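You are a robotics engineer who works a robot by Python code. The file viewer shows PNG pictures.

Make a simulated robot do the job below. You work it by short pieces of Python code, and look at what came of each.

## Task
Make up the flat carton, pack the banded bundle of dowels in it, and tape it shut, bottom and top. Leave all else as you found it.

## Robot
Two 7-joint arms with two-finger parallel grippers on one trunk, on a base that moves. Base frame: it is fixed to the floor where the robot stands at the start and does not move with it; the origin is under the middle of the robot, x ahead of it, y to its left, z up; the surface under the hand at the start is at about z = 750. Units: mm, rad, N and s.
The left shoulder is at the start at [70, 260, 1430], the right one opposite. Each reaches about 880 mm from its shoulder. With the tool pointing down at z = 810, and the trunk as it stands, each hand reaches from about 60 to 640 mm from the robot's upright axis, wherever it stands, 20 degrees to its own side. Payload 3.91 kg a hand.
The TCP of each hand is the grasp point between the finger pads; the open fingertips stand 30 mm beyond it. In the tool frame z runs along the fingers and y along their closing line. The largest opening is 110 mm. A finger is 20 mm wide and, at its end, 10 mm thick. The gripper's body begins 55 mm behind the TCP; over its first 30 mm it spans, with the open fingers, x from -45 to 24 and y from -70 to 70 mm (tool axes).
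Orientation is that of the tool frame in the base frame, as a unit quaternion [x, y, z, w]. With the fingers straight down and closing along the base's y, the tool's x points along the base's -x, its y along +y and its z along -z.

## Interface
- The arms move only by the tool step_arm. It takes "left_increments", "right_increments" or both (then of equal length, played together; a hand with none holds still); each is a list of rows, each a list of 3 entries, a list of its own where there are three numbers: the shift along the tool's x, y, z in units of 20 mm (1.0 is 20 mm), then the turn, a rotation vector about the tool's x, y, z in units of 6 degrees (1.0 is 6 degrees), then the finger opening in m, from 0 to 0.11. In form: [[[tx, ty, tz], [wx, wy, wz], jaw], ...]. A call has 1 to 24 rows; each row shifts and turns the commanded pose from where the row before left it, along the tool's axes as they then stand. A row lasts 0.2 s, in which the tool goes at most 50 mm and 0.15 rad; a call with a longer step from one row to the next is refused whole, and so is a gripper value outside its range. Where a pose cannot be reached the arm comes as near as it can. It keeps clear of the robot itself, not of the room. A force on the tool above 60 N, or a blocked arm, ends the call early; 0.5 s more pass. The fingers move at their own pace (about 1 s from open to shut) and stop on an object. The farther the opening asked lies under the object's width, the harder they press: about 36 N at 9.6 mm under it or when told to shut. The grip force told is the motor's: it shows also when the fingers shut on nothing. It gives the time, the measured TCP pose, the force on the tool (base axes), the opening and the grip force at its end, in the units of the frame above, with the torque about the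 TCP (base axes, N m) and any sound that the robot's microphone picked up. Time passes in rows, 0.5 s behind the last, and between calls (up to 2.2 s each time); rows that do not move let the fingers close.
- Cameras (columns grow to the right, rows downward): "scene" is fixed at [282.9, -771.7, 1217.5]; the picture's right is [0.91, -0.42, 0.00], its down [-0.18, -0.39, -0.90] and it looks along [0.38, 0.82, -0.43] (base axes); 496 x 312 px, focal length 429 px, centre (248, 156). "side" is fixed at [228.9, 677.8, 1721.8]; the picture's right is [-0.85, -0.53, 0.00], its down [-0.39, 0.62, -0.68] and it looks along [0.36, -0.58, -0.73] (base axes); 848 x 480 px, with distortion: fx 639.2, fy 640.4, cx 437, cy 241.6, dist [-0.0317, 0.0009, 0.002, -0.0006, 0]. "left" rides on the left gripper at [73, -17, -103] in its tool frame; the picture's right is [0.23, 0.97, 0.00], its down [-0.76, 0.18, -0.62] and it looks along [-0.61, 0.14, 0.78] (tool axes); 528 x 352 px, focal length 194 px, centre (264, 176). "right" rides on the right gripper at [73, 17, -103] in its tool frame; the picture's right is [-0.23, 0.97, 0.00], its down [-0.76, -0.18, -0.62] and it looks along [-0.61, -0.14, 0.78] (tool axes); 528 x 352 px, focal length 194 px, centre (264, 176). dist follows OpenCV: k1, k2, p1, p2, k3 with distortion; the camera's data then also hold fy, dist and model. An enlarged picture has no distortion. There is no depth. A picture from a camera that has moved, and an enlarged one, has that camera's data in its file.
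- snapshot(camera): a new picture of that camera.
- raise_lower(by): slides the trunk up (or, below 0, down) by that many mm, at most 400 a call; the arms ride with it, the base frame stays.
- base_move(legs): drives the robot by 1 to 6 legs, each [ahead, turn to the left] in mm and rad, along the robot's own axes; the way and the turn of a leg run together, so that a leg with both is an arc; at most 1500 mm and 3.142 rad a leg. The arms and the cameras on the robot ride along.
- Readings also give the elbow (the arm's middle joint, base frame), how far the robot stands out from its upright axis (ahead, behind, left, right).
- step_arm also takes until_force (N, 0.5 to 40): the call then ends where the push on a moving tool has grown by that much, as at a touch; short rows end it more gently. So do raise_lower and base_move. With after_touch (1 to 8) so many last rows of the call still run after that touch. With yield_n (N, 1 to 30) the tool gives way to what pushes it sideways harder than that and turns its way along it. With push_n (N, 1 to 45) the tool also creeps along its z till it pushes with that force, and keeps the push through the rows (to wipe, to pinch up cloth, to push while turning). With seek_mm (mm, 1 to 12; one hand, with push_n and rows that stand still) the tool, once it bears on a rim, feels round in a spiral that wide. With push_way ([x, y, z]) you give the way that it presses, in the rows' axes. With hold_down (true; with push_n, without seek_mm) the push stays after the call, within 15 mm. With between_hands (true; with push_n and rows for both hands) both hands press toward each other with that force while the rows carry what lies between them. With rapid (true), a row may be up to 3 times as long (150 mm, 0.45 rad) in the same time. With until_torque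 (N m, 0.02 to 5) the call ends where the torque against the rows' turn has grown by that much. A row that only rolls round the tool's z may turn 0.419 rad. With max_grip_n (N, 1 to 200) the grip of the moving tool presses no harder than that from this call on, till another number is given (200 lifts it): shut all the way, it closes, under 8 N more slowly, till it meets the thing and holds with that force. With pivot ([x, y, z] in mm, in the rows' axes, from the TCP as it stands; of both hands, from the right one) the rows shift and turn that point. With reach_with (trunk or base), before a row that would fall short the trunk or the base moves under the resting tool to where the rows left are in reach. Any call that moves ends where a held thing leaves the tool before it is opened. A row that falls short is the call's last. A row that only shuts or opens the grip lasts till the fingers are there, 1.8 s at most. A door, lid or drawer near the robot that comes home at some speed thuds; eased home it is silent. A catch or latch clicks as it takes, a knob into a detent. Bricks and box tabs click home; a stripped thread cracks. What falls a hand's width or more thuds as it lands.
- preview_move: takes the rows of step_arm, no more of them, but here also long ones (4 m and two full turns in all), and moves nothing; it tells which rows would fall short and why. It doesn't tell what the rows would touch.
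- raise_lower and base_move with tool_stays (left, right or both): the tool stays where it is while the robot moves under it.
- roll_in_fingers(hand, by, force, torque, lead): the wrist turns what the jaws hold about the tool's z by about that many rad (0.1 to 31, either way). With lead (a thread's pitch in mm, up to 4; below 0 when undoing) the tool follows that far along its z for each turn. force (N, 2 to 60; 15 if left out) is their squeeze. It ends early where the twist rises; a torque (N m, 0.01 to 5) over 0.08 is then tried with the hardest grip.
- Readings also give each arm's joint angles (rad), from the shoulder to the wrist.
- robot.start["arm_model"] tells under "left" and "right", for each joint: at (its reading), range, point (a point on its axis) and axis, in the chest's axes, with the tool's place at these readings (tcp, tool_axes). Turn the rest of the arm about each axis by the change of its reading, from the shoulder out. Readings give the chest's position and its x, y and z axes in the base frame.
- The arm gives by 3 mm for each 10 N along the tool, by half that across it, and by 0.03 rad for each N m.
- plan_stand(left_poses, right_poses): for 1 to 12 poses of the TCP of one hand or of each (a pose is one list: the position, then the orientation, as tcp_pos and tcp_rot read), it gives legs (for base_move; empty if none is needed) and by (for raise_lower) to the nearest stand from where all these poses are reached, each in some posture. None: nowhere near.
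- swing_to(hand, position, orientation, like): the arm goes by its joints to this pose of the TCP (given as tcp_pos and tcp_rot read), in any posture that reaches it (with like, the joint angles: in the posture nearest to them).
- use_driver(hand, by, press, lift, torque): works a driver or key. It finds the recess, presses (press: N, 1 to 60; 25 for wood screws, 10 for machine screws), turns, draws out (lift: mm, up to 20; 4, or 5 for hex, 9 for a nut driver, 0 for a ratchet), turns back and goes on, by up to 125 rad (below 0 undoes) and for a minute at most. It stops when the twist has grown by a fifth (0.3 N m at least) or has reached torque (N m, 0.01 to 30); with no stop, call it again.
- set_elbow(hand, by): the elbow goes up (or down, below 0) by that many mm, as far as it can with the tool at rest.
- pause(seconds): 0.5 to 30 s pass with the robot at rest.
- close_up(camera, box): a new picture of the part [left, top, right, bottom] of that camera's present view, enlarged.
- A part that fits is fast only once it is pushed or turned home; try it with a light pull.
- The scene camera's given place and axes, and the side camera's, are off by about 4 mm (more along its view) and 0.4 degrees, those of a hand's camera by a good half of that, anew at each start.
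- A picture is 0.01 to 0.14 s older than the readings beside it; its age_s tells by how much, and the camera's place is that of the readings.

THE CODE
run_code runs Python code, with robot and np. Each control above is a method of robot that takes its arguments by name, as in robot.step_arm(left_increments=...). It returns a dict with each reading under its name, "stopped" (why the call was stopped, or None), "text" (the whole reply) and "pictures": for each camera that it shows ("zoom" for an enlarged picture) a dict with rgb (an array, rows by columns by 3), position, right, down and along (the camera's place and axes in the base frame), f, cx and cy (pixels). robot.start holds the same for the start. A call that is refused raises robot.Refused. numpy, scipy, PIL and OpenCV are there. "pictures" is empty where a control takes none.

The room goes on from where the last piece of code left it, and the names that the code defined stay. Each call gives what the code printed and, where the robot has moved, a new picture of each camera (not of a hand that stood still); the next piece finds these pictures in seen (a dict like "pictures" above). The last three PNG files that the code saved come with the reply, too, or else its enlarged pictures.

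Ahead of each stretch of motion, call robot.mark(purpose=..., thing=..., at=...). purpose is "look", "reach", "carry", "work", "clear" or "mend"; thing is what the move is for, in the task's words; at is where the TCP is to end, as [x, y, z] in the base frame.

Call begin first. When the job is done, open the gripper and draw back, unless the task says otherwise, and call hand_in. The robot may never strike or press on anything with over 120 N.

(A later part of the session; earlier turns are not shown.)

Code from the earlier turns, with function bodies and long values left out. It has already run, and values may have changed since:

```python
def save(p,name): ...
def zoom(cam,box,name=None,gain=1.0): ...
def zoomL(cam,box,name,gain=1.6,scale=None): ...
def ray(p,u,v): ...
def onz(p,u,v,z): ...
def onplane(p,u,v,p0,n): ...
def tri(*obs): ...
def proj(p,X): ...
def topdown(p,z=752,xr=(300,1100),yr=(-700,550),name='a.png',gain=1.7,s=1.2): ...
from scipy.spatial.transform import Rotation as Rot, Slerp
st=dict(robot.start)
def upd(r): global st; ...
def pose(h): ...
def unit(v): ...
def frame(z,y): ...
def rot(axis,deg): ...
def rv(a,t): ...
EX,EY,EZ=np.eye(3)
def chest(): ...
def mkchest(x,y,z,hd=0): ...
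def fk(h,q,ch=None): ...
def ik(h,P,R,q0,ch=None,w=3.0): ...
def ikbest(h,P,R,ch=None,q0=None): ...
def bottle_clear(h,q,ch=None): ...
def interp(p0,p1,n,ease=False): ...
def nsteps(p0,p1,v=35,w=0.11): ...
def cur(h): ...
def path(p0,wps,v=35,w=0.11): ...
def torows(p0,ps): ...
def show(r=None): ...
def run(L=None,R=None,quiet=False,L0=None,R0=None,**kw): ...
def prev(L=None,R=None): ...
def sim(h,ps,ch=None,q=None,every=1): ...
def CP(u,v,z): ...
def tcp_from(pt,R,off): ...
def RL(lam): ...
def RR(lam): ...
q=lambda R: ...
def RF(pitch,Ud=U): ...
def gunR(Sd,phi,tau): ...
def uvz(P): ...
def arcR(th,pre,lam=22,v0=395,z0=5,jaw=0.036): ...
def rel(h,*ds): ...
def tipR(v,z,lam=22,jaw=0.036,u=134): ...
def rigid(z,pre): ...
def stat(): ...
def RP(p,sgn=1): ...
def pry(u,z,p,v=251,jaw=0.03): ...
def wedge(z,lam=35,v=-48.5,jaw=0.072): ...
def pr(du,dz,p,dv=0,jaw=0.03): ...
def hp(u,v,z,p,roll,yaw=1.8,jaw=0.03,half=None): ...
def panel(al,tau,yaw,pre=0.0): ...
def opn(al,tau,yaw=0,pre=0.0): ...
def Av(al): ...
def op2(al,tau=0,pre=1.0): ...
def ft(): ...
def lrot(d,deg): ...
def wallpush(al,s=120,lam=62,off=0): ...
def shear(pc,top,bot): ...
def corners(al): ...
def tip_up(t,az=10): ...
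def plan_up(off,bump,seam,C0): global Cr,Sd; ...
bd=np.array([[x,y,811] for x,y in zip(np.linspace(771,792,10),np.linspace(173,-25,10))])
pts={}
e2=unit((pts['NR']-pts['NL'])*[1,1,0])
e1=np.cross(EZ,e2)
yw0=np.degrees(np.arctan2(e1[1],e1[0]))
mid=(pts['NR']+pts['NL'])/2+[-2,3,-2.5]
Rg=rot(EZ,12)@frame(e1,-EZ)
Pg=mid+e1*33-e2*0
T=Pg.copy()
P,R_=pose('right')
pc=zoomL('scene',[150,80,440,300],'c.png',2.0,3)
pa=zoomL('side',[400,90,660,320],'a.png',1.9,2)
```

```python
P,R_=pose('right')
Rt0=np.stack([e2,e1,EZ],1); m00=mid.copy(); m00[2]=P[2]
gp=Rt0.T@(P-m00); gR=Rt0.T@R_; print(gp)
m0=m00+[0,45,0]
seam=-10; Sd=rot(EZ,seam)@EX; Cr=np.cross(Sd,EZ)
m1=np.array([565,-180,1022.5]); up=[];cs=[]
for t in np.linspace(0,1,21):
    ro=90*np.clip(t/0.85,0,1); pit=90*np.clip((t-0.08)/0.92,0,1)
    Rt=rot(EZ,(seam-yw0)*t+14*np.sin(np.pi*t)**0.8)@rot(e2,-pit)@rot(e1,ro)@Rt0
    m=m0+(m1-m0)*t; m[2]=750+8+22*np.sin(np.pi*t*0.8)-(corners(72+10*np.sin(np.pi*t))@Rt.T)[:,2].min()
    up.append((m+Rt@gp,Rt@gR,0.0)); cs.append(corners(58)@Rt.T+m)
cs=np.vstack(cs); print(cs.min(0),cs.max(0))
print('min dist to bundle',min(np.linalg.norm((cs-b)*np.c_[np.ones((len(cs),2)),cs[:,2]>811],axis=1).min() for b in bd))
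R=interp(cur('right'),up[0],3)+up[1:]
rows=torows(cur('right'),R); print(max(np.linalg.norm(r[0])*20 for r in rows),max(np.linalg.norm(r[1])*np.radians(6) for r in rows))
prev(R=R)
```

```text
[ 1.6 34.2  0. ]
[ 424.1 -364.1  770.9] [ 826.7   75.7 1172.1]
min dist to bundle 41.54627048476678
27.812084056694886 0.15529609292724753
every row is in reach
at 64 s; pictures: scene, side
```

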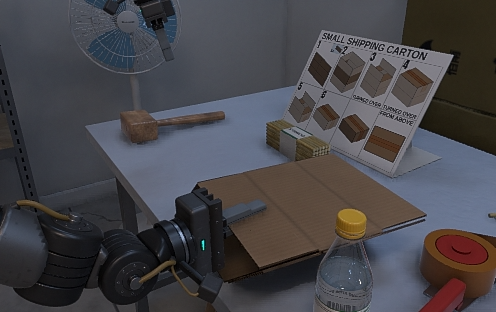

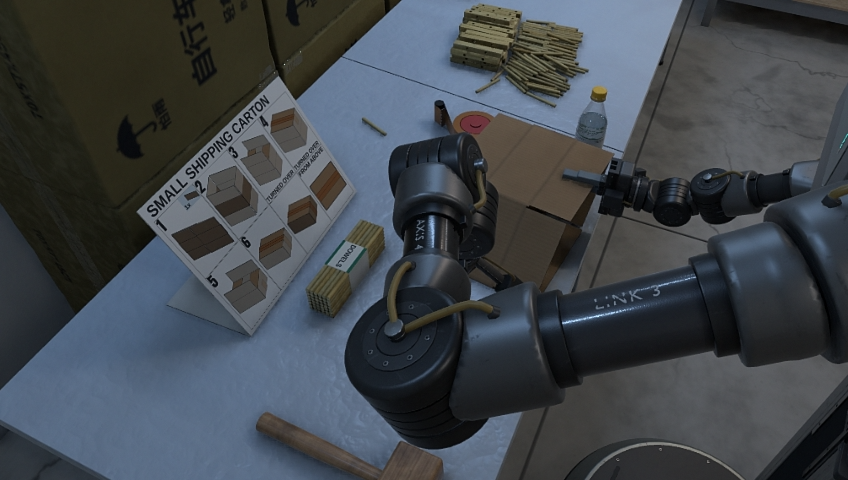

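```python
def resample(p0,ps,v=30,w=0.11,n=None):
    ks=[p0]+list(ps); c=[0]
    for a,b in zip(ks,ks[1:]): c.append(c[-1]+max(1e-6,np.linalg.norm(np.array(b[0])-a[0])/v,Rot.from_matrix(a[1].T@b[1]).magnitude()/w))
    n=n or int(np.ceil(c[-1])); sl=Slerp(c,Rot.from_matrix([k[1] for k in ks])); Ps=np.array([k[0] for k in ks]); out=[]
    for s in np.linspace(0,c[-1],n+1)[1:]:
        s=min(s,c[-1]); i=min(len(ks)-1,int(np.searchsorted(c,s-1e-9)))
        out.append((np.array([np.interp(s,c,Ps[:,k]) for k in range(3)]),sl(s).as_matrix(),ks[i][2]))
    return out
R=resample(cur('right'),R,w=0.125,n=24)
robot.mark(purpose='carry',thing='carton',at=(R[-1][0]-EZ*20).tolist())
r=run(R=R)
pc=zoomL('scene',[130,0,440,290],'c.png',2.0,3)
```

```text
left [ 521.4  215.6 1028.6] z [0.26, -0.05, -0.97] y [0.18, 0.98, -0.01] F [ 0.6 -0.1 -0.4] T [0.01, -0.01, 0.03] gap 40.6 0.0 q [1.09, 0.61, -1.35, 1.86, -1.45, -0.61, 2.52]
right [ 562.1 -176.7 1010.3] z [0.2, -0.03, -0.98] y [0.17, 0.99, 0.0] F [-0.3  0.1 -1.4] T [-0.12, 0.05, 0.01] gap 3.0 36.1 q [0.36, -0.16, 0.07, 1.67, -0.71, -1.89, 0.81]
t 69.0 chest [  18.8   -0.9 1429.8] stopped: None
  > right joints allow a turn about the tool's z of: [3.316, -0.175]
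at 69 s; pictures: scene, right, side, c.png
```

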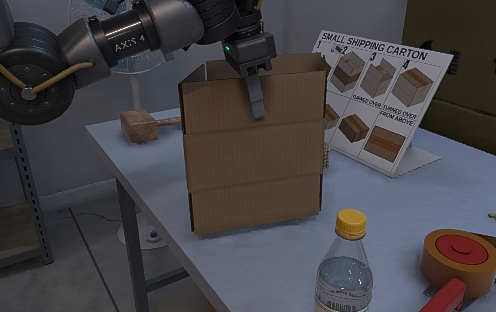

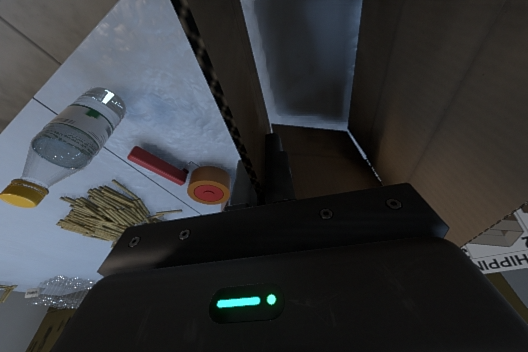

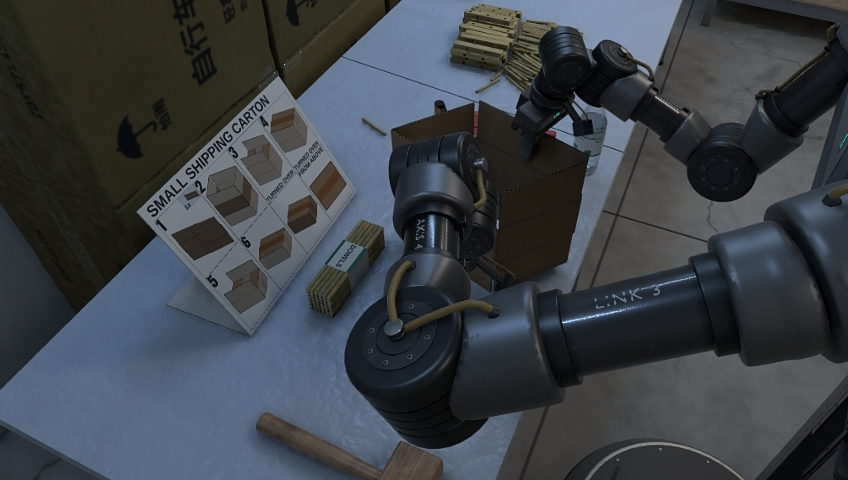

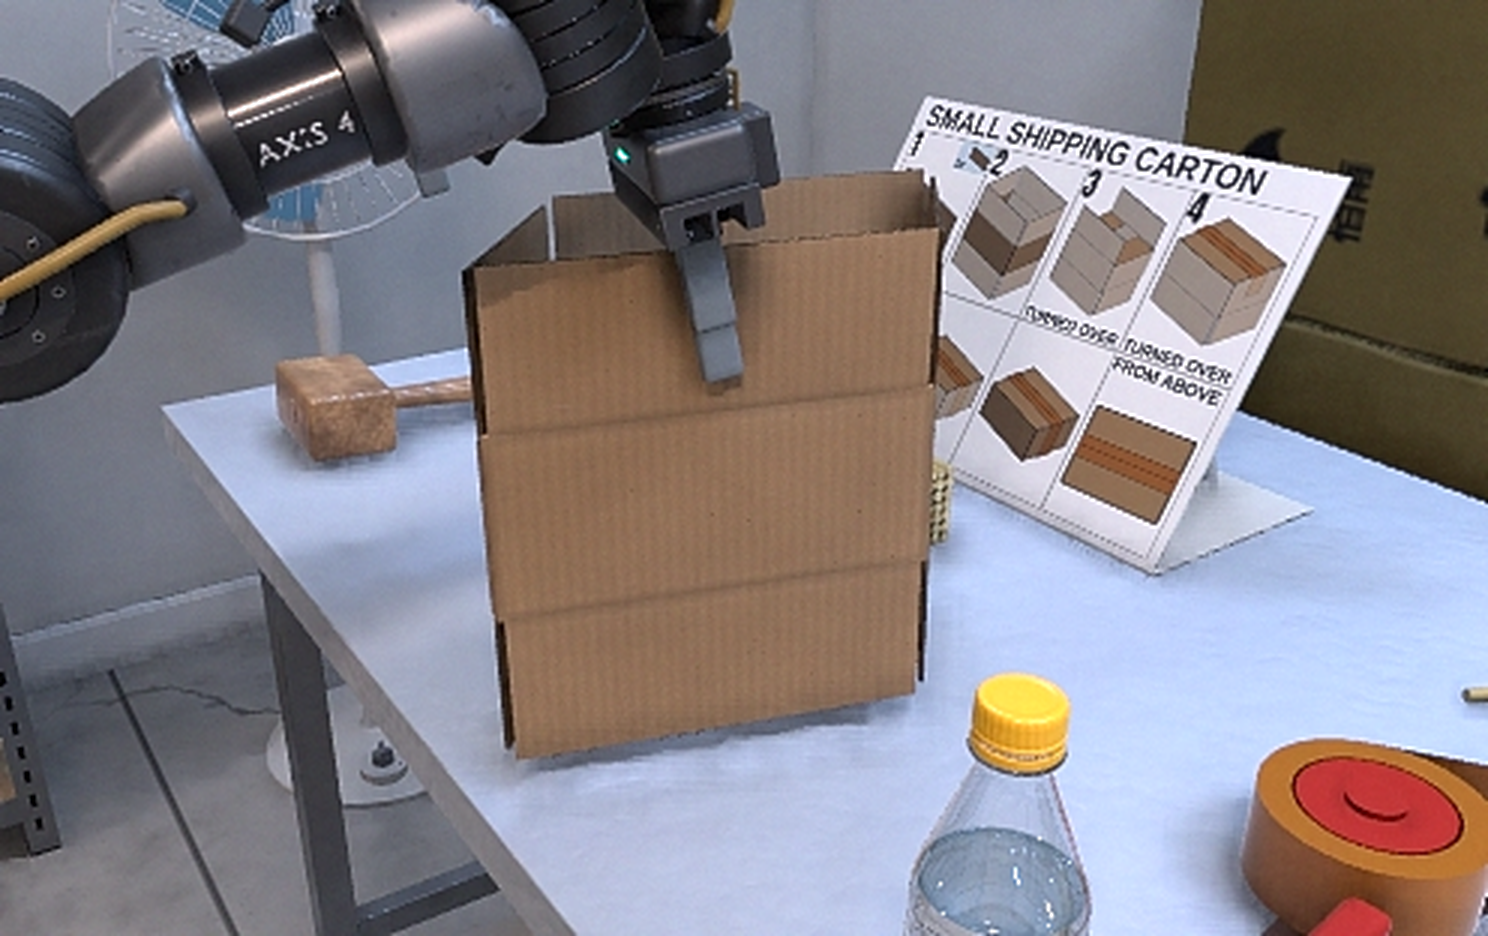

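```python
pa=zoomL('side',[370,80,630,300],'a.png',2.2,2)
pb=zoomL('left',[0,0,264,220],'b.png',2.2,2)
```

```text
at 69 s; pictures: a.png, b.png
```

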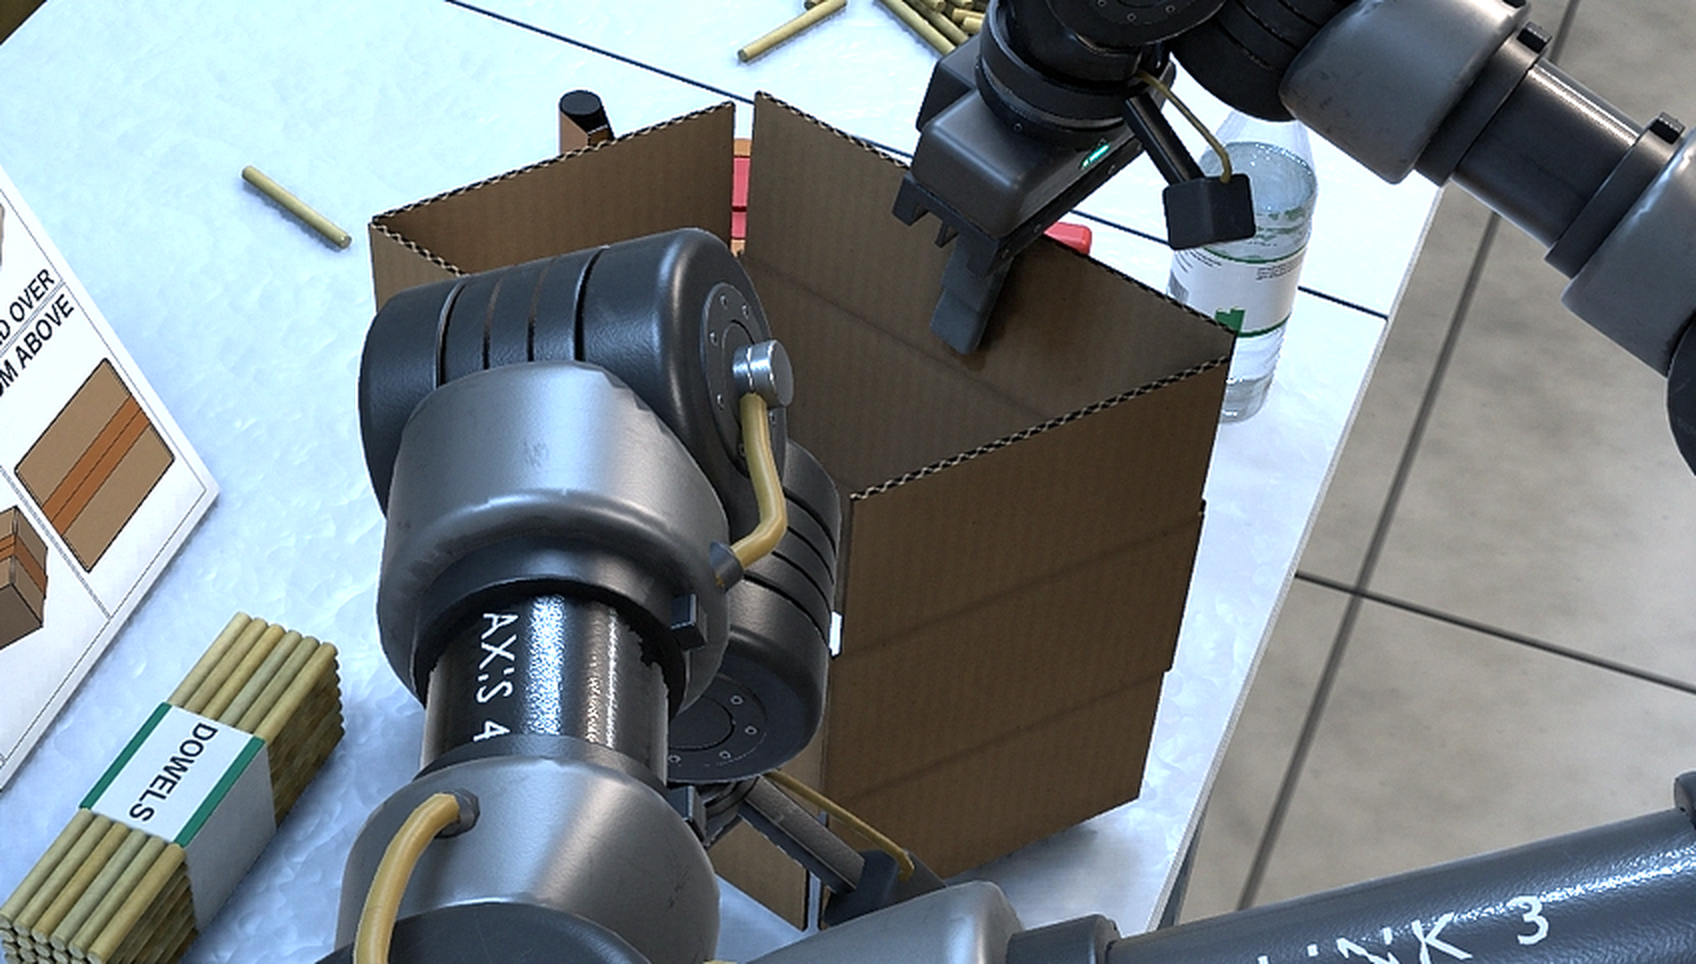

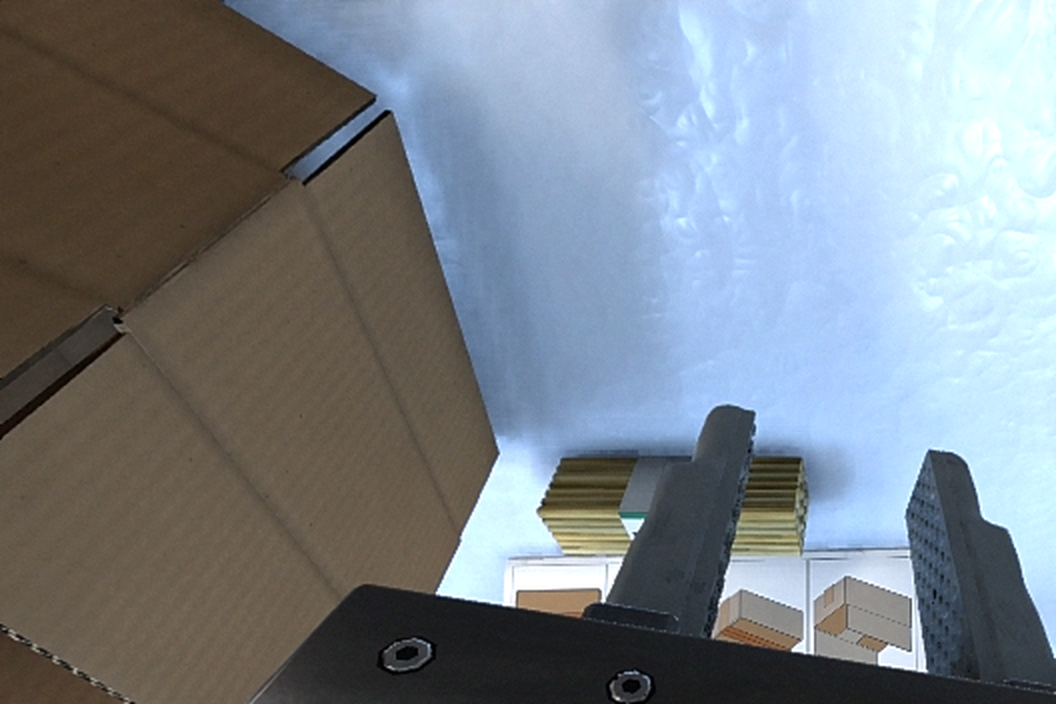

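```python
P,R_=pose('right'); M=P-(R_@gR.T)@gp; print('M',M)
Nl=-Cr
def snz(X): d=np.array(X)-M; return np.array([d@Sd,d@Nl,X[2]])
for n,a,b in [('R far',(938,228),(757,92)),('R near',(474,267),(1236,332)),('L far',(922,170),(372,222)),('near short L',(547,204),(851,497)),('near short R',(463,269),(1229,355))]:
    x,e=tri((pc,*a),(pa,*b)); print(n,snz(x),e)
def RD(pit,lean=0): 
    p=np.radians(pit); return rot(Sd,-lean)@frame(np.cos(p)*Sd-np.sin(p)*EZ,Nl)
def KP(s,n,z): return np.array([M[0],M[1],0])+Sd*s+Nl*n+EZ*z
def lg(al,z=992,s0=-45,jaw=0.0,pit=75): a=np.radians(al); return (KP(172*np.cos(a)+s0,172*np.sin(a),z),RD(pit),jaw)
wps=[lg(55,1080,jaw=0.04),lg(55,jaw=0.04)]+[lg(a) for a in (70,90,110,125,135)]
prev(L=wps); q=sim('left',path(cur('left'),wps),every=4)
```

```text
M [ 563.6 -177.  1044.5]
R far [ 122.6   -3.6 1045.7] [1.7, 1.7]
R near [-110.4   -7.9 1042.5] [0.8, 0.8]
L far [ 186.2  161.3 1038.1] [2.4, 2.4]
near short L [ -50.6  153.6 1031.1] [0.3, 0.3]
near short R [-114.4    2.  1039.3] [1.0, 1.0]
left hand would fall short: row 6, 7 (row 6: joint 5, 7 at its end (1 is at the shoulder); short by 11.0 mm and 0.0 rad; another posture of the arm reaches the last pose; with reach_with the robot looks for a place from which the rows are in reach)
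l 0 [ 534.7  186.4 1034.3] err 0.0 [1.15, 0.53, -1.4, 1.79, -1.44, -0.59, 2.55] elb [ 401.6  425.6 1294.5] bottle 572
l 4 [ 587.8   69.4 1057.2] err 0.0 [1.27, 0.2, -1.46, 1.44, -1.43, -0.52, 2.55] elb [ 448.9  305.2 1320.4] bottle 467
l 8 [ 640.9  -47.6 1080. ] err 0.0 [1.37, -0.18, -1.51, 0.82, -1.31, -0.4, 2.33] elb [ 447.9  160.9 1358.6] bottle 375
l 12 [623.1 -33.9 992. ] err 0.0 [1.23, -0.15, -1.59, 0.83, -1.15, -0.45, 2.27] elb [ 436.2  173.8 1304.4] bottle 350
l 16 [519.3   0.2 992. ] err 0.0 [1.15, 0.05, -1.57, 1.44, -1.37, -0.65, 2.72] elb [ 434.9  246.5 1275.5] bottle 383
l 19 [446.6 -13.3 992. ] err 11.1 [1.14, 0.01, -1.67, 1.63, -1.44, -0.69, 2.97] elb [ 430.9  233.8 1268.5] bottle 383
l 20 [420.6 -28.3 992. ] err 25.0 [1.1, -0.01, -1.66, 1.64, -1.44, -0.71, 2.97] elb [ 423.9  223.4 1256.2] bottle 375
at 69 s; pictures: scene, side
```

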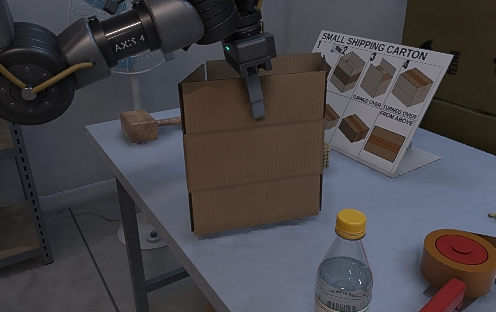

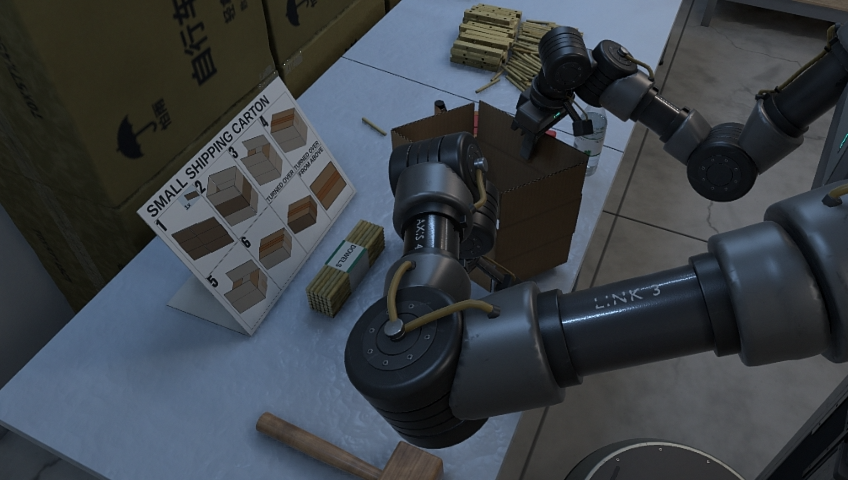

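```python
def lg(al,z=992,s0=-25,jaw=0.0,pit=68): a=np.radians(al); return (KP(172*np.cos(a)+s0,172*np.sin(a),z),RD(pit),jaw)
T=lg(67,1072,jaw=0.04); T=(T[0]-Sd*30,T[1],T[2])
for q0 in ([0.6,0.1,-0.5,1.5,-0.3,-1.8,0.6],[0.7,0.2,-0.8,1.5,-0.8,-1.4,1.3]):
    qn,e=ik('left',T[0],T[1],q0); print(np.round(qn,2).tolist(),e,fk('left',qn)[2][3])
    qc=np.array(st['left_joint angles'])
    for t in np.linspace(0,1,6): p,R_,pt=fk('left',qc+(qn-qc)*t); print('  ',p,np.round(R_[:,2],2).tolist())
    sim('left',path(T,[lg(67)]+[lg(a) for a in (90,110,125,135)]),q=qn,every=3)
print('present posture'); prev(L=[T,lg(67)]+[lg(a) for a in (90,110,125,135)])
```

```text
[0.56, -0.21, -0.52, 1.48, -0.26, -1.71, 0.64] 0.006617399185070665 [ 305.8  164.8 1133.5]
   [ 520.8  215.8 1029.3] [0.26, -0.05, -0.97]
   [ 576.6   99.7 1057. ] [0.48, -0.25, -0.84]
   [ 617.    23.4 1096.1] [0.64, -0.3, -0.71]
   [ 641.   -10.3 1119.3] [0.7, -0.22, -0.68]
   [ 639.9  -17.6 1109.8] [0.63, -0.11, -0.77]
   [ 603.1  -23.2 1072. ] [0.37, -0.07, -0.93]
l 0 [ 613.   -24.9 1045.3] err 0.0 [0.57, -0.2, -0.54, 1.39, -0.24, -1.62, 0.65] elb [ 308.9  170.1 1134.1] bottle 376
l 3 [600.8 -15.8 992. ] err 0.0 [0.51, -0.14, -0.61, 1.34, -0.22, -1.5, 0.67] elb [ 293.4  189.2 1118.2] bottle 365
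l 6 [509.1  -3.3 992. ] err 0.0 [0.33, -0.04, -0.71, 1.69, -0.21, -1.64, 0.76] elb [ 232.5  222.9 1080.6] bottle 383
l 9 [440.3 -31.8 992. ] err 0.0 [0.3, -0.0, -0.92, 1.81, -0.19, -1.72, 0.94] elb [ 217.   233.1 1073.7] bottle 374
[0.58, -0.26, -0.35, 1.41, -0.81, -1.72, 1.04] 0.05967183547144482 [ 312.8  151.1 1143.5]
   [ 520.8  215.8 1029.3] [0.26, -0.05, -0.97]
   [ 576.9  112.4 1058.8] [0.46, -0.2, -0.86]
   [ 615.1   40.1 1094.2] [0.6, -0.25, -0.76]
   [ 636.3    2.1 1114.6] [0.65, -0.21, -0.73]
   [ 635.3  -12.9 1106.6] [0.59, -0.12, -0.8]
   [ 603.1  -23.2 1072. ] [0.37, -0.06, -0.93]
l 0 [ 613.   -24.9 1045.3] err 0.0 [0.61, -0.21, -0.44, 1.32, -0.76, -1.61, 1.07] elb [ 323.2  168.6 1145.8] bottle 376
l 3 [600.8 -15.8 992. ] err 0.0 [0.58, -0.12, -0.58, 1.29, -0.67, -1.46, 1.1] elb [ 314.1  198.1 1130.9] bottle 365
l 6 [509.1  -3.3 992. ] err 0.0 [0.33, -0.1, -0.55, 1.66, -0.73, -1.66, 1.12] elb [ 234.3  205.1 1083.6] bottle 383
l 9 [440.3 -31.8 992. ] err 0.0 [0.24, -0.1, -0.7, 1.79, -0.72, -1.74, 1.24] elb [ 199.9  202.9 1071.4] bottle 374
present posture
left hand would fall short: row 6 (row 6: joint 5, 7 at its end (1 is at the shoulder); short by 32.0 mm and 0.0 rad; another posture of the arm reaches the last pose; with reach_with the robot looks for a place from which the rows are in reach)
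at 69 s; pictures: scene, side
```

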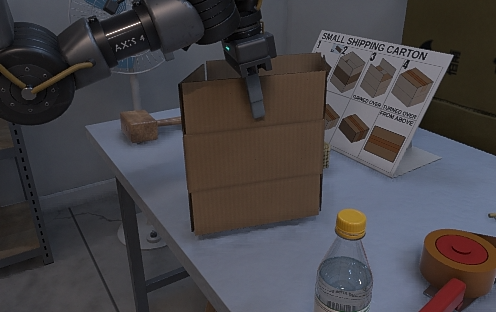

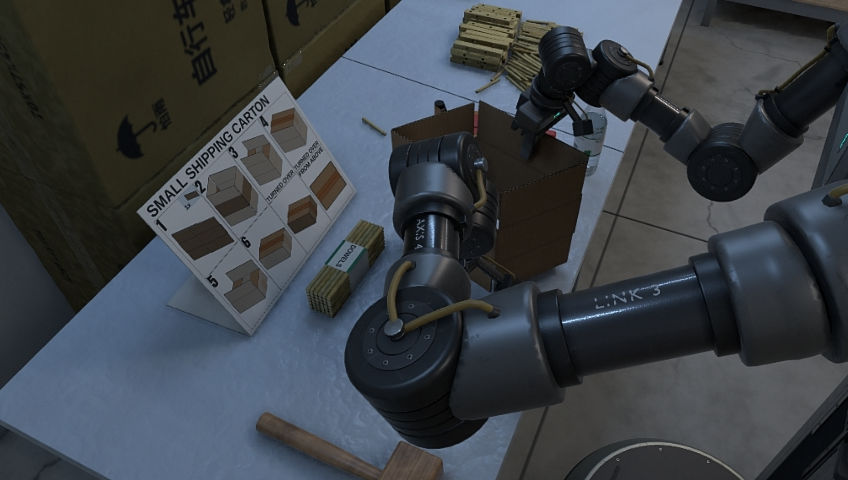

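```python
r=run(R=rel('right',-EZ*11,-EZ*20.5),quiet=True)
qn,e=ik('left',T[0],T[1],[0.6,0.1,-0.5,1.5,-0.3,-1.8,0.6])
robot.mark(purpose='reach',thing='left long flap of the carton',at=lg(67)[0].tolist())
r=upd(robot.swing_to(hand='left',position=T[0].tolist(),orientation=Rot.from_matrix(T[1]).as_quat().tolist(),like=qn.tolist())); show(r)
pa=zoomL('side',[370,80,630,300],'a.png',2.2,2)
pc=zoomL('scene',[130,0,440,290],'c.png',2.0,3)
```

```text
left [ 602.8  -23.2 1071.2] z [0.37, -0.06, -0.93] y [0.17, 0.99, 0.0] F [ 0.3  0.  -0.3] T [0.0, 0.0, 0.06] gap 40.6 0.1 q [0.56, -0.21, -0.53, 1.48, -0.22, -1.71, 0.62]
right [ 561.6 -179.2  989.1] z [0.2, -0.03, -0.98] y [0.17, 0.99, 0.0] F [0.  0.8 1.3] T [0.05, 0.13, 0.05] gap 3.0 35.8 q [0.34, -0.13, 0.04, 1.62, -0.71, -1.82, 0.84]
t 72.4 chest [  19.7   -0.4 1429. ] stopped: None
at 72 s; pictures: scene, right, left, side, a.png, c.png
```

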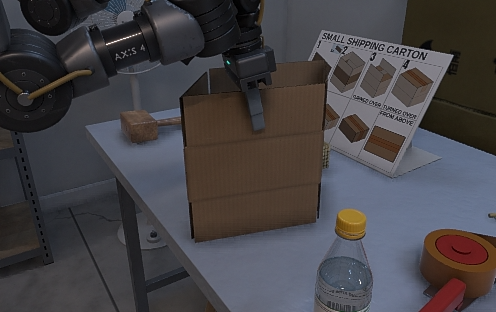

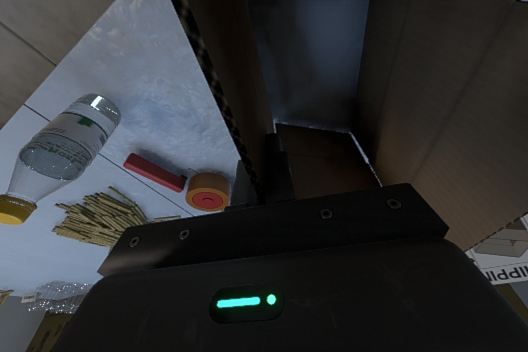

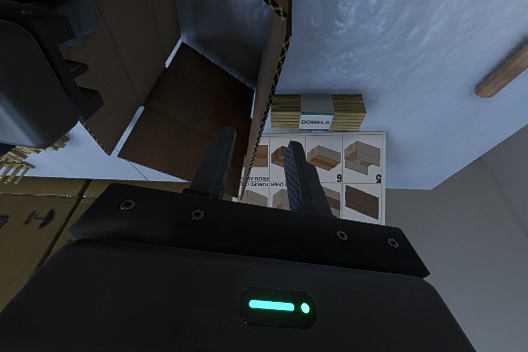

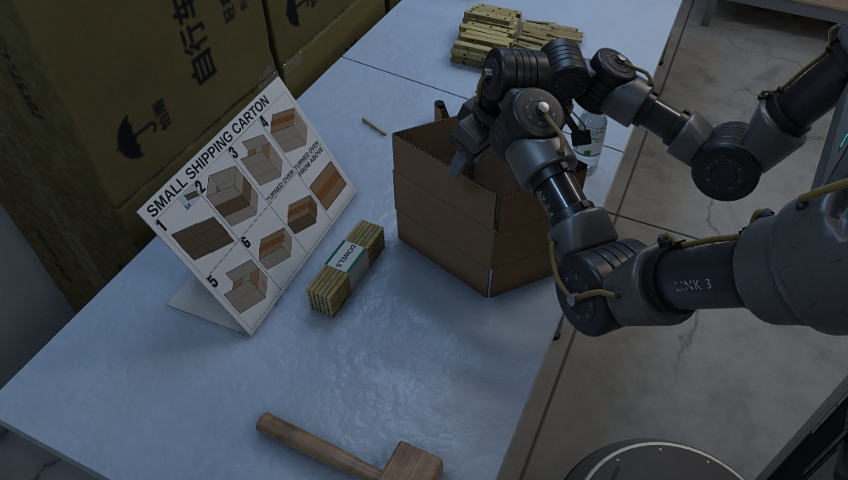

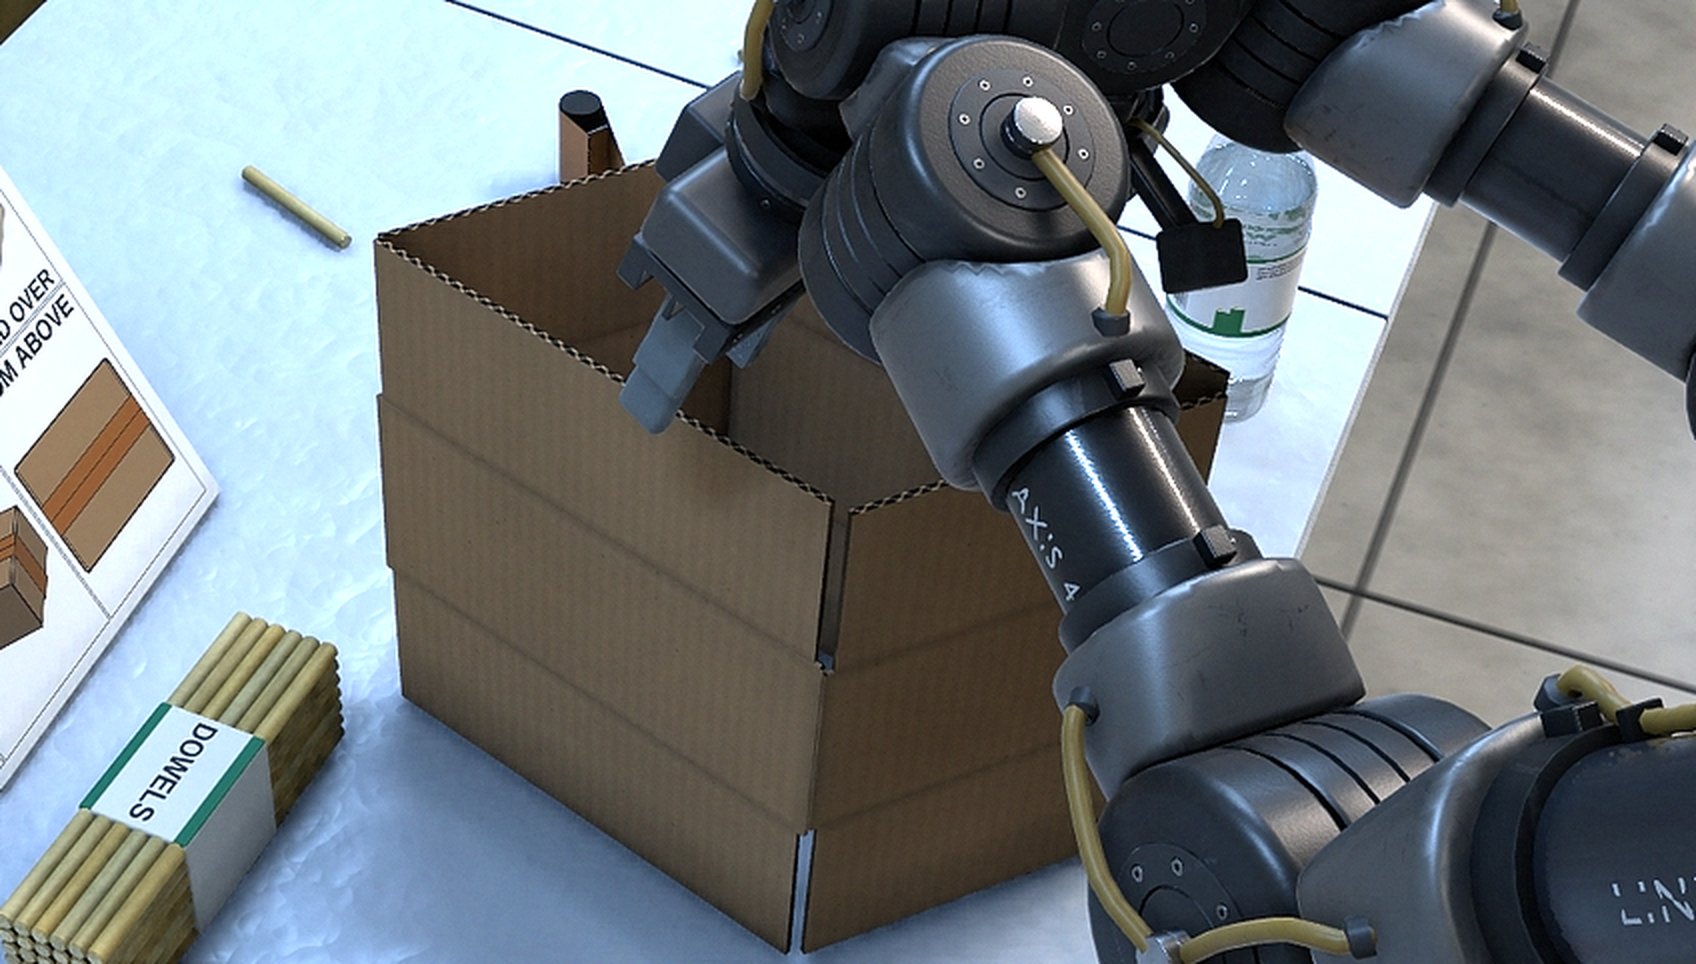

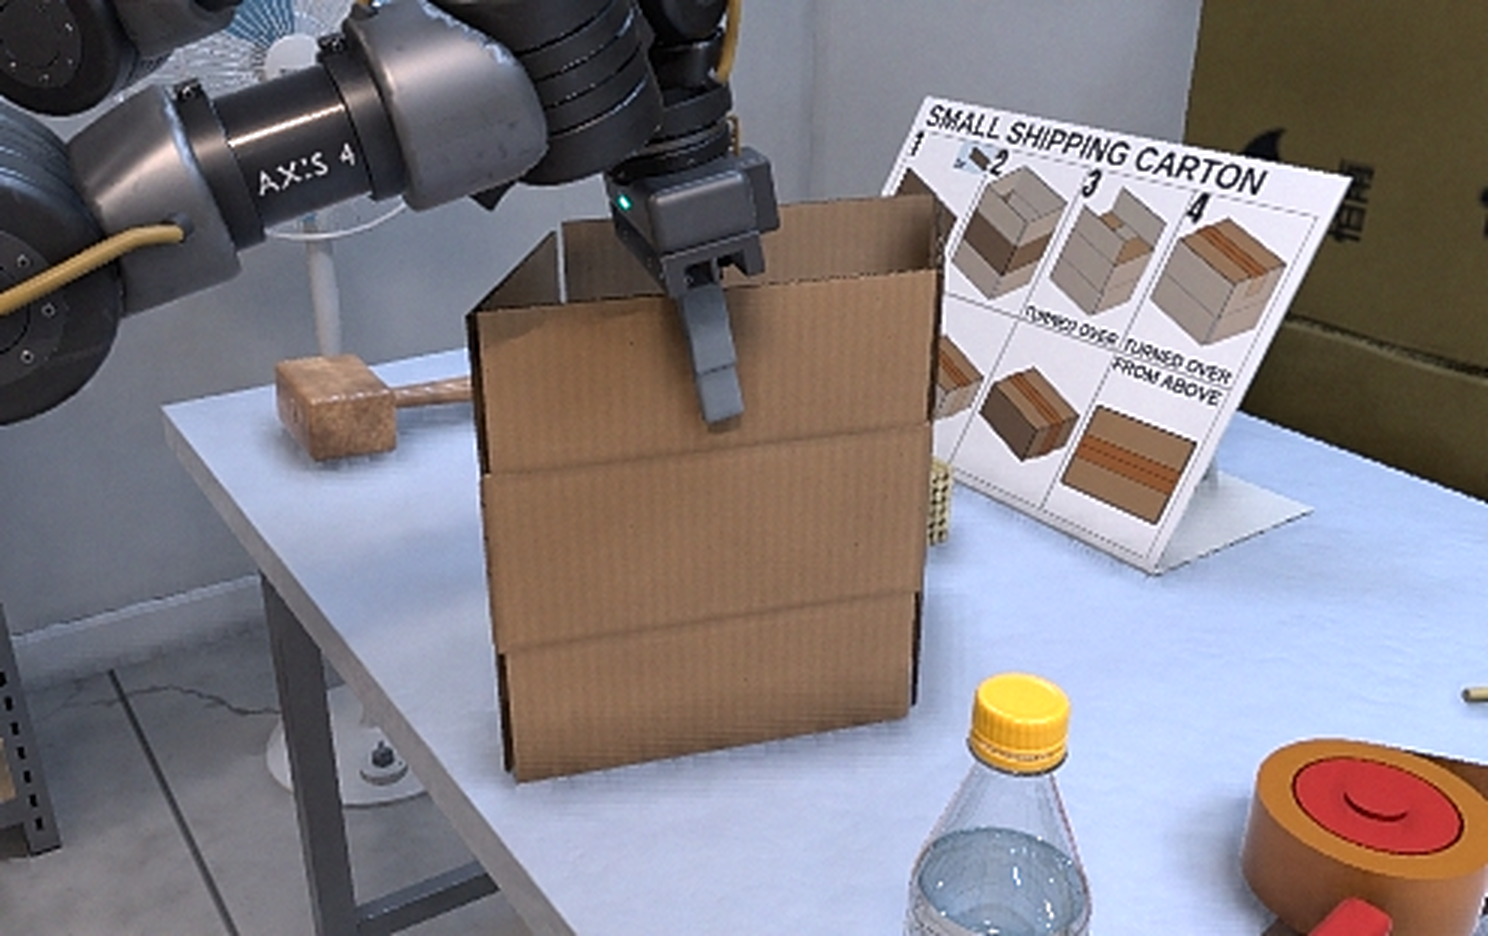

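```python
PR0,RR0=pose('right'); M=PR0-(RR0@gR.T)@gp
c={}
for n,a,b in [('L far',(931,194),(375,239)),('L near',(563,222),(832,501)),('R near',(480,312),(1229,372))]:
    x,e=tri((pc,*a),(pa,*b)); c[n]=snz(x); print(n,c[n],e)
d=c['L near']-c['R near']; al0=np.degrees(np.arctan2(d[1],d[0])); print(d,al0,np.hypot(d[0],d[1]))
G=lg(al0,990,jaw=0.04)
r=run(L=interp(cur('left'),G,3)+[(G[0],G[1],0.0)])
```

```text
L far [ 191.   158.5 1024.1] [2.4, 2.4]
L near [ -41.4  154.  1021.1] [1.1, 1.1]
R near [-109.6   -7.4 1021.4] [0.3, 0.3]
[ 68.2 161.4  -0.3] 67.09582562885268 175.19993275501218
left [634.9 -30.  991.4] z [0.37, -0.06, -0.93] y [0.17, 0.98, 0.0] F [ 0.2  0.8 -0.3] T [0.03, -0.03, 0.11] gap 2.8 35.9 q [0.61, -0.19, -0.61, 1.16, -0.18, -1.41, 0.64]
right [ 561.3 -179.3  989. ] z [0.2, -0.03, -0.98] y [0.17, 0.99, 0.0] F [-0.3 -1.3  0.1] T [-0.04, 0.15, -0.04] gap 3.0 35.9 q [0.34, -0.13, 0.04, 1.62, -0.71, -1.82, 0.84]
t 74.0 chest [  19.6   -0.4 1429. ] stopped: None
  > left joints allow a turn about the tool's z of: [5.934, -0.524]
at 74 s; pictures: scene, left, side
```

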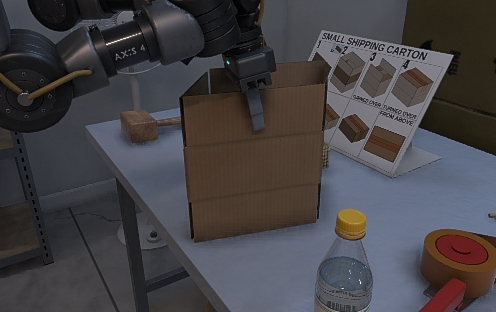

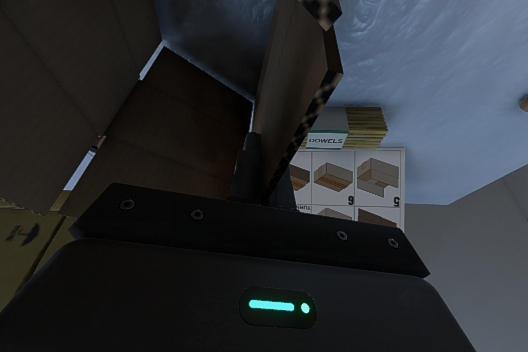

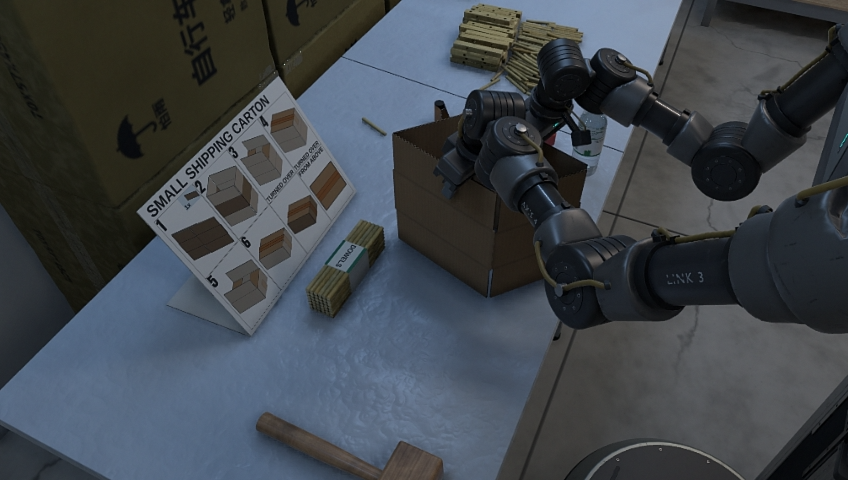

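```python
PL0,RL0=pose('left'); PR0,RR0=pose('right')
def sh(al,shift,dz=4):
    a,a0=np.radians([al,al0]); d=172*(Sd*(np.cos(a)-np.cos(a0))+Nl*(np.sin(a)-np.sin(a0)))
    o=np.array([3*shift,54*shift,dz])+Sd*max(0,-172*np.cos(a))*0.45
    return (PL0+o+d,RL0,0.0),(PR0+o,RR0,0.0)
seq=[sh(al0+1,0,4)]+[sh(a,s) for a,s in ((76,.05),(86,.2),(96,.4),(106,.6),(115,.8),(123,.95),(128,1),(128,1),(128,1))]
L,R=map(list,zip(*seq)); prev(L,R)
robot.mark(purpose='work',thing='carton',at=sh(90,1,0)[0][0].tolist())
r=run(L,R)
pb=zoomL('side',[370,80,650,330],'b.png',2.2,1)
l0,r0=L[-1],R[-1]
seq=[sh(a,1) for a in (121,111,101,94,90,90,90,90)]
L,R=map(list,zip(*seq))
r=run(L,R,L0=l0,R0=r0)
pa=zoomL('side',[370,80,650,330],'a.png',2.2,2)
```

```text
every row is in reach
left [507.8  24.  994.7] z [0.37, -0.06, -0.93] y [0.17, 0.99, 0.0] F [-0.9  3.1 -1. ] T [0.12, -0.08, 0.24] gap 2.7 35.8 q [0.3, -0.01, -0.66, 1.76, -0.2, -1.66, 0.7]
right [ 611.6 -132.5  992.4] z [0.19, -0.04, -0.98] y [0.17, 0.99, -0.01] F [ 0.1 -1.9 -1.3] T [-0.16, 0.08, 0.03] gap 3.0 35.9 q [0.5, -0.1, -0.13, 1.38, -0.64, -1.74, 0.96]
t 76.1 chest [  19.7   -0.4 1429. ] stopped: None
  > left_mean force: [-0.19, 2.93, 0.02]
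  > right_mean force: [0.23, -2.76, -1.29]
  > left joints allow a turn about the tool's z of: [1.92, -3.316]
  > right joints allow a turn about the tool's z of: [3.665, -1.571]
left [571.3  49.9 995.3] z [0.37, -0.05, -0.93] y [0.17, 0.99, 0.01] F [ 2.1  5.2 -0.4] T [0.21, -0.09, 0.14] gap 2.7 36.5 q [0.37, -0.05, -0.51, 1.6, -0.22, -1.59, 0.56]
right [ 566.2 -125.5  994.3] z [0.2, -0.04, -0.98] y [0.17, 0.99, -0.01] F [-2.3 -4.4 -1. ] T [-0.3, 0.07, -0.02] gap 3.0 35.9 q [0.38, -0.14, -0.13, 1.56, -0.65, -1.82, 0.96]
t 77.8 chest [  19.7   -0.3 1429. ] stopped: None
  > left_mean force: [1.27, 5.47, -0.56]
  > right_mean force: [-1.35, -5.14, -1.02]
  > left joints allow a turn about the tool's z of: [4.712, -3.316]
  > right joints allow a turn about the tool's z of: [3.316, -0.524]
at 78 s; pictures: scene, right, left, side, b.png, a.png
```

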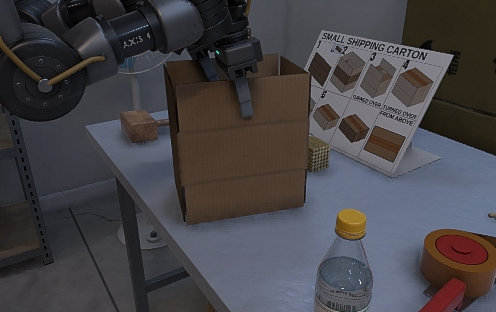

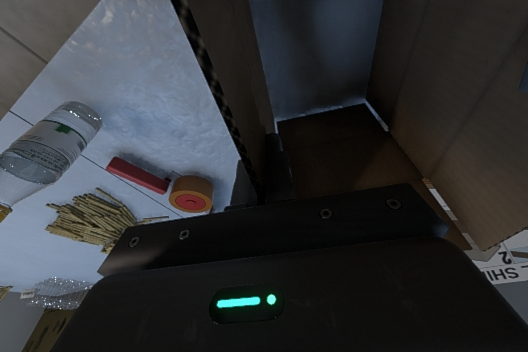

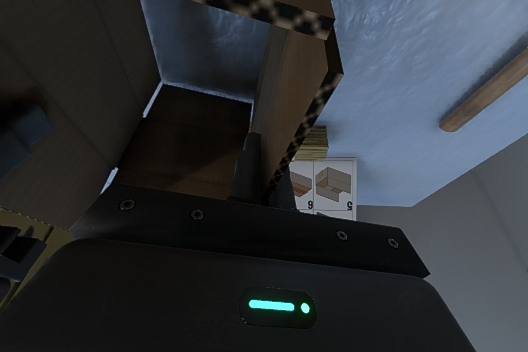

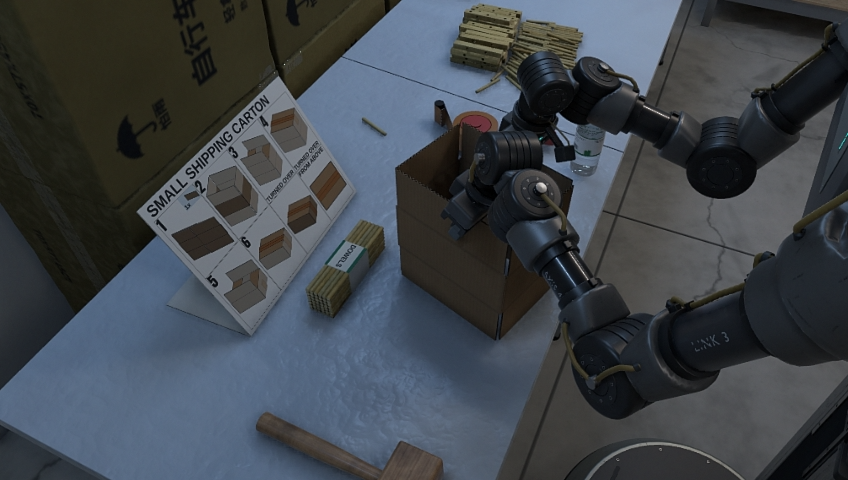

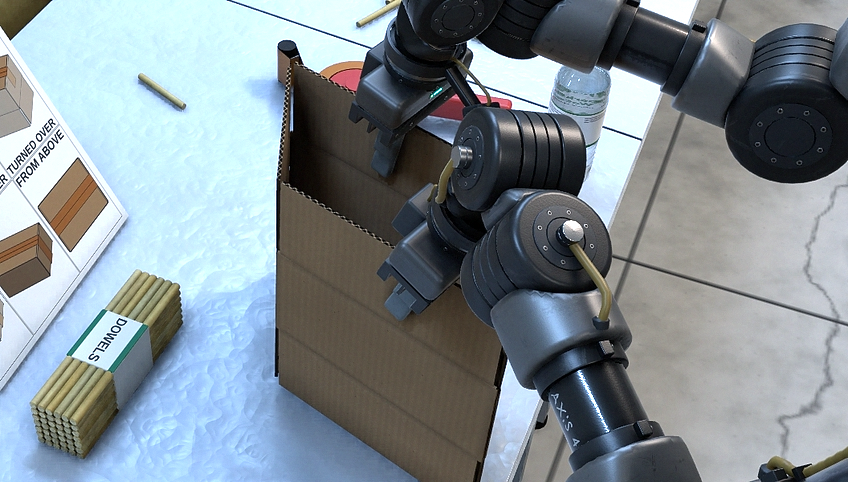

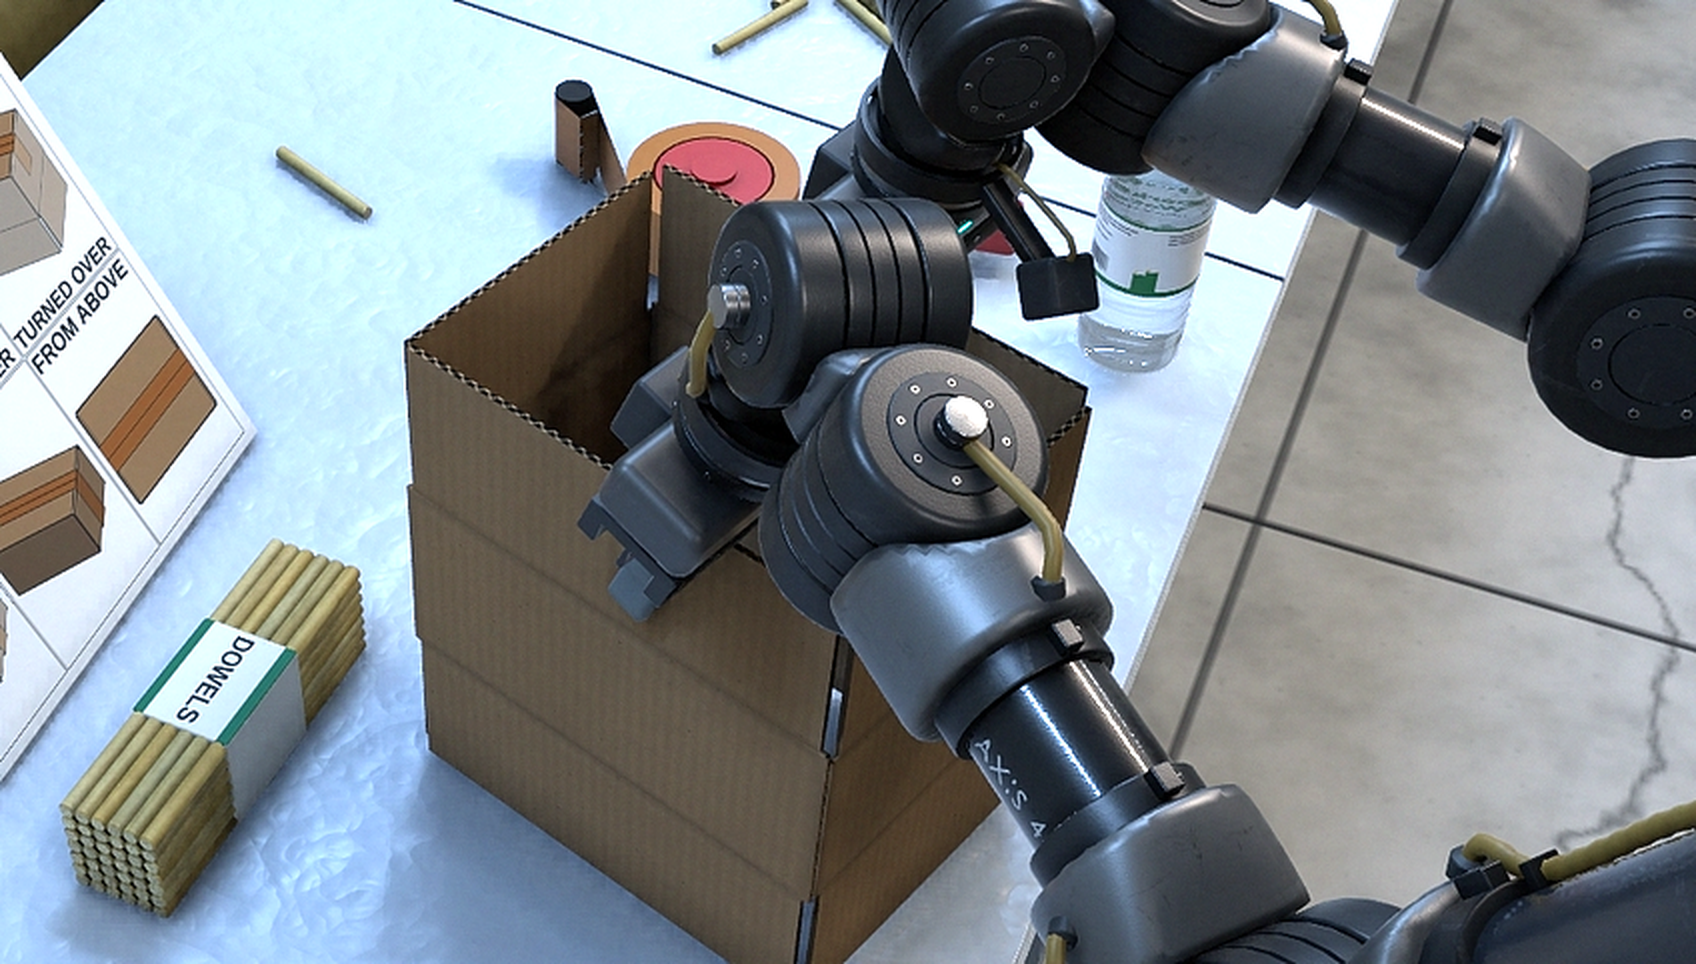

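```python
r=run(L=rel('left',Nl*3-Sd*1),quiet=True)
r=upd(robot.pause(seconds=2)); print([l for l in r['text'].split('\n') if 'force' in l or 'torque' in l])
def FS():
    for h in ('left','right'):
        F=np.array(st.get(h+'_mean force',st[h+'_force'])); print(h,'S %.2f N %.2f Z %.2f'%(F@Sd,F@Nl,F[2]), st[h+'_force'])
FS()
d=pose('left')[0]-pose('right')[0]-(PL0-PR0); print(d@Sd,d@Nl)
```

```text
['left_force: [1.0, 1.9, -0.8]', 'left_mean force: [0.91, 2.71, -0.31]', 'left_wrist_torque: [0.09, -0.08, 0.14]', 'left_finger_force: 36.0', 'right_force: [-0.8, -2.6, -0.3]', 'right_mean force: [-1.02, -2.67, -0.69]', 'right_wrist_torque: [-0.17, 0.09, -0.03]', 'right_finger_force: 36.5']
left S 0.43 N 2.83 Z -0.31 [1.0, 1.9, -0.8]
right S -0.54 N -2.81 Z -0.69 [-0.8, -2.6, -0.3]
-72.99966964439089 12.615396617221366
at 80 s; pictures: scene, side
```

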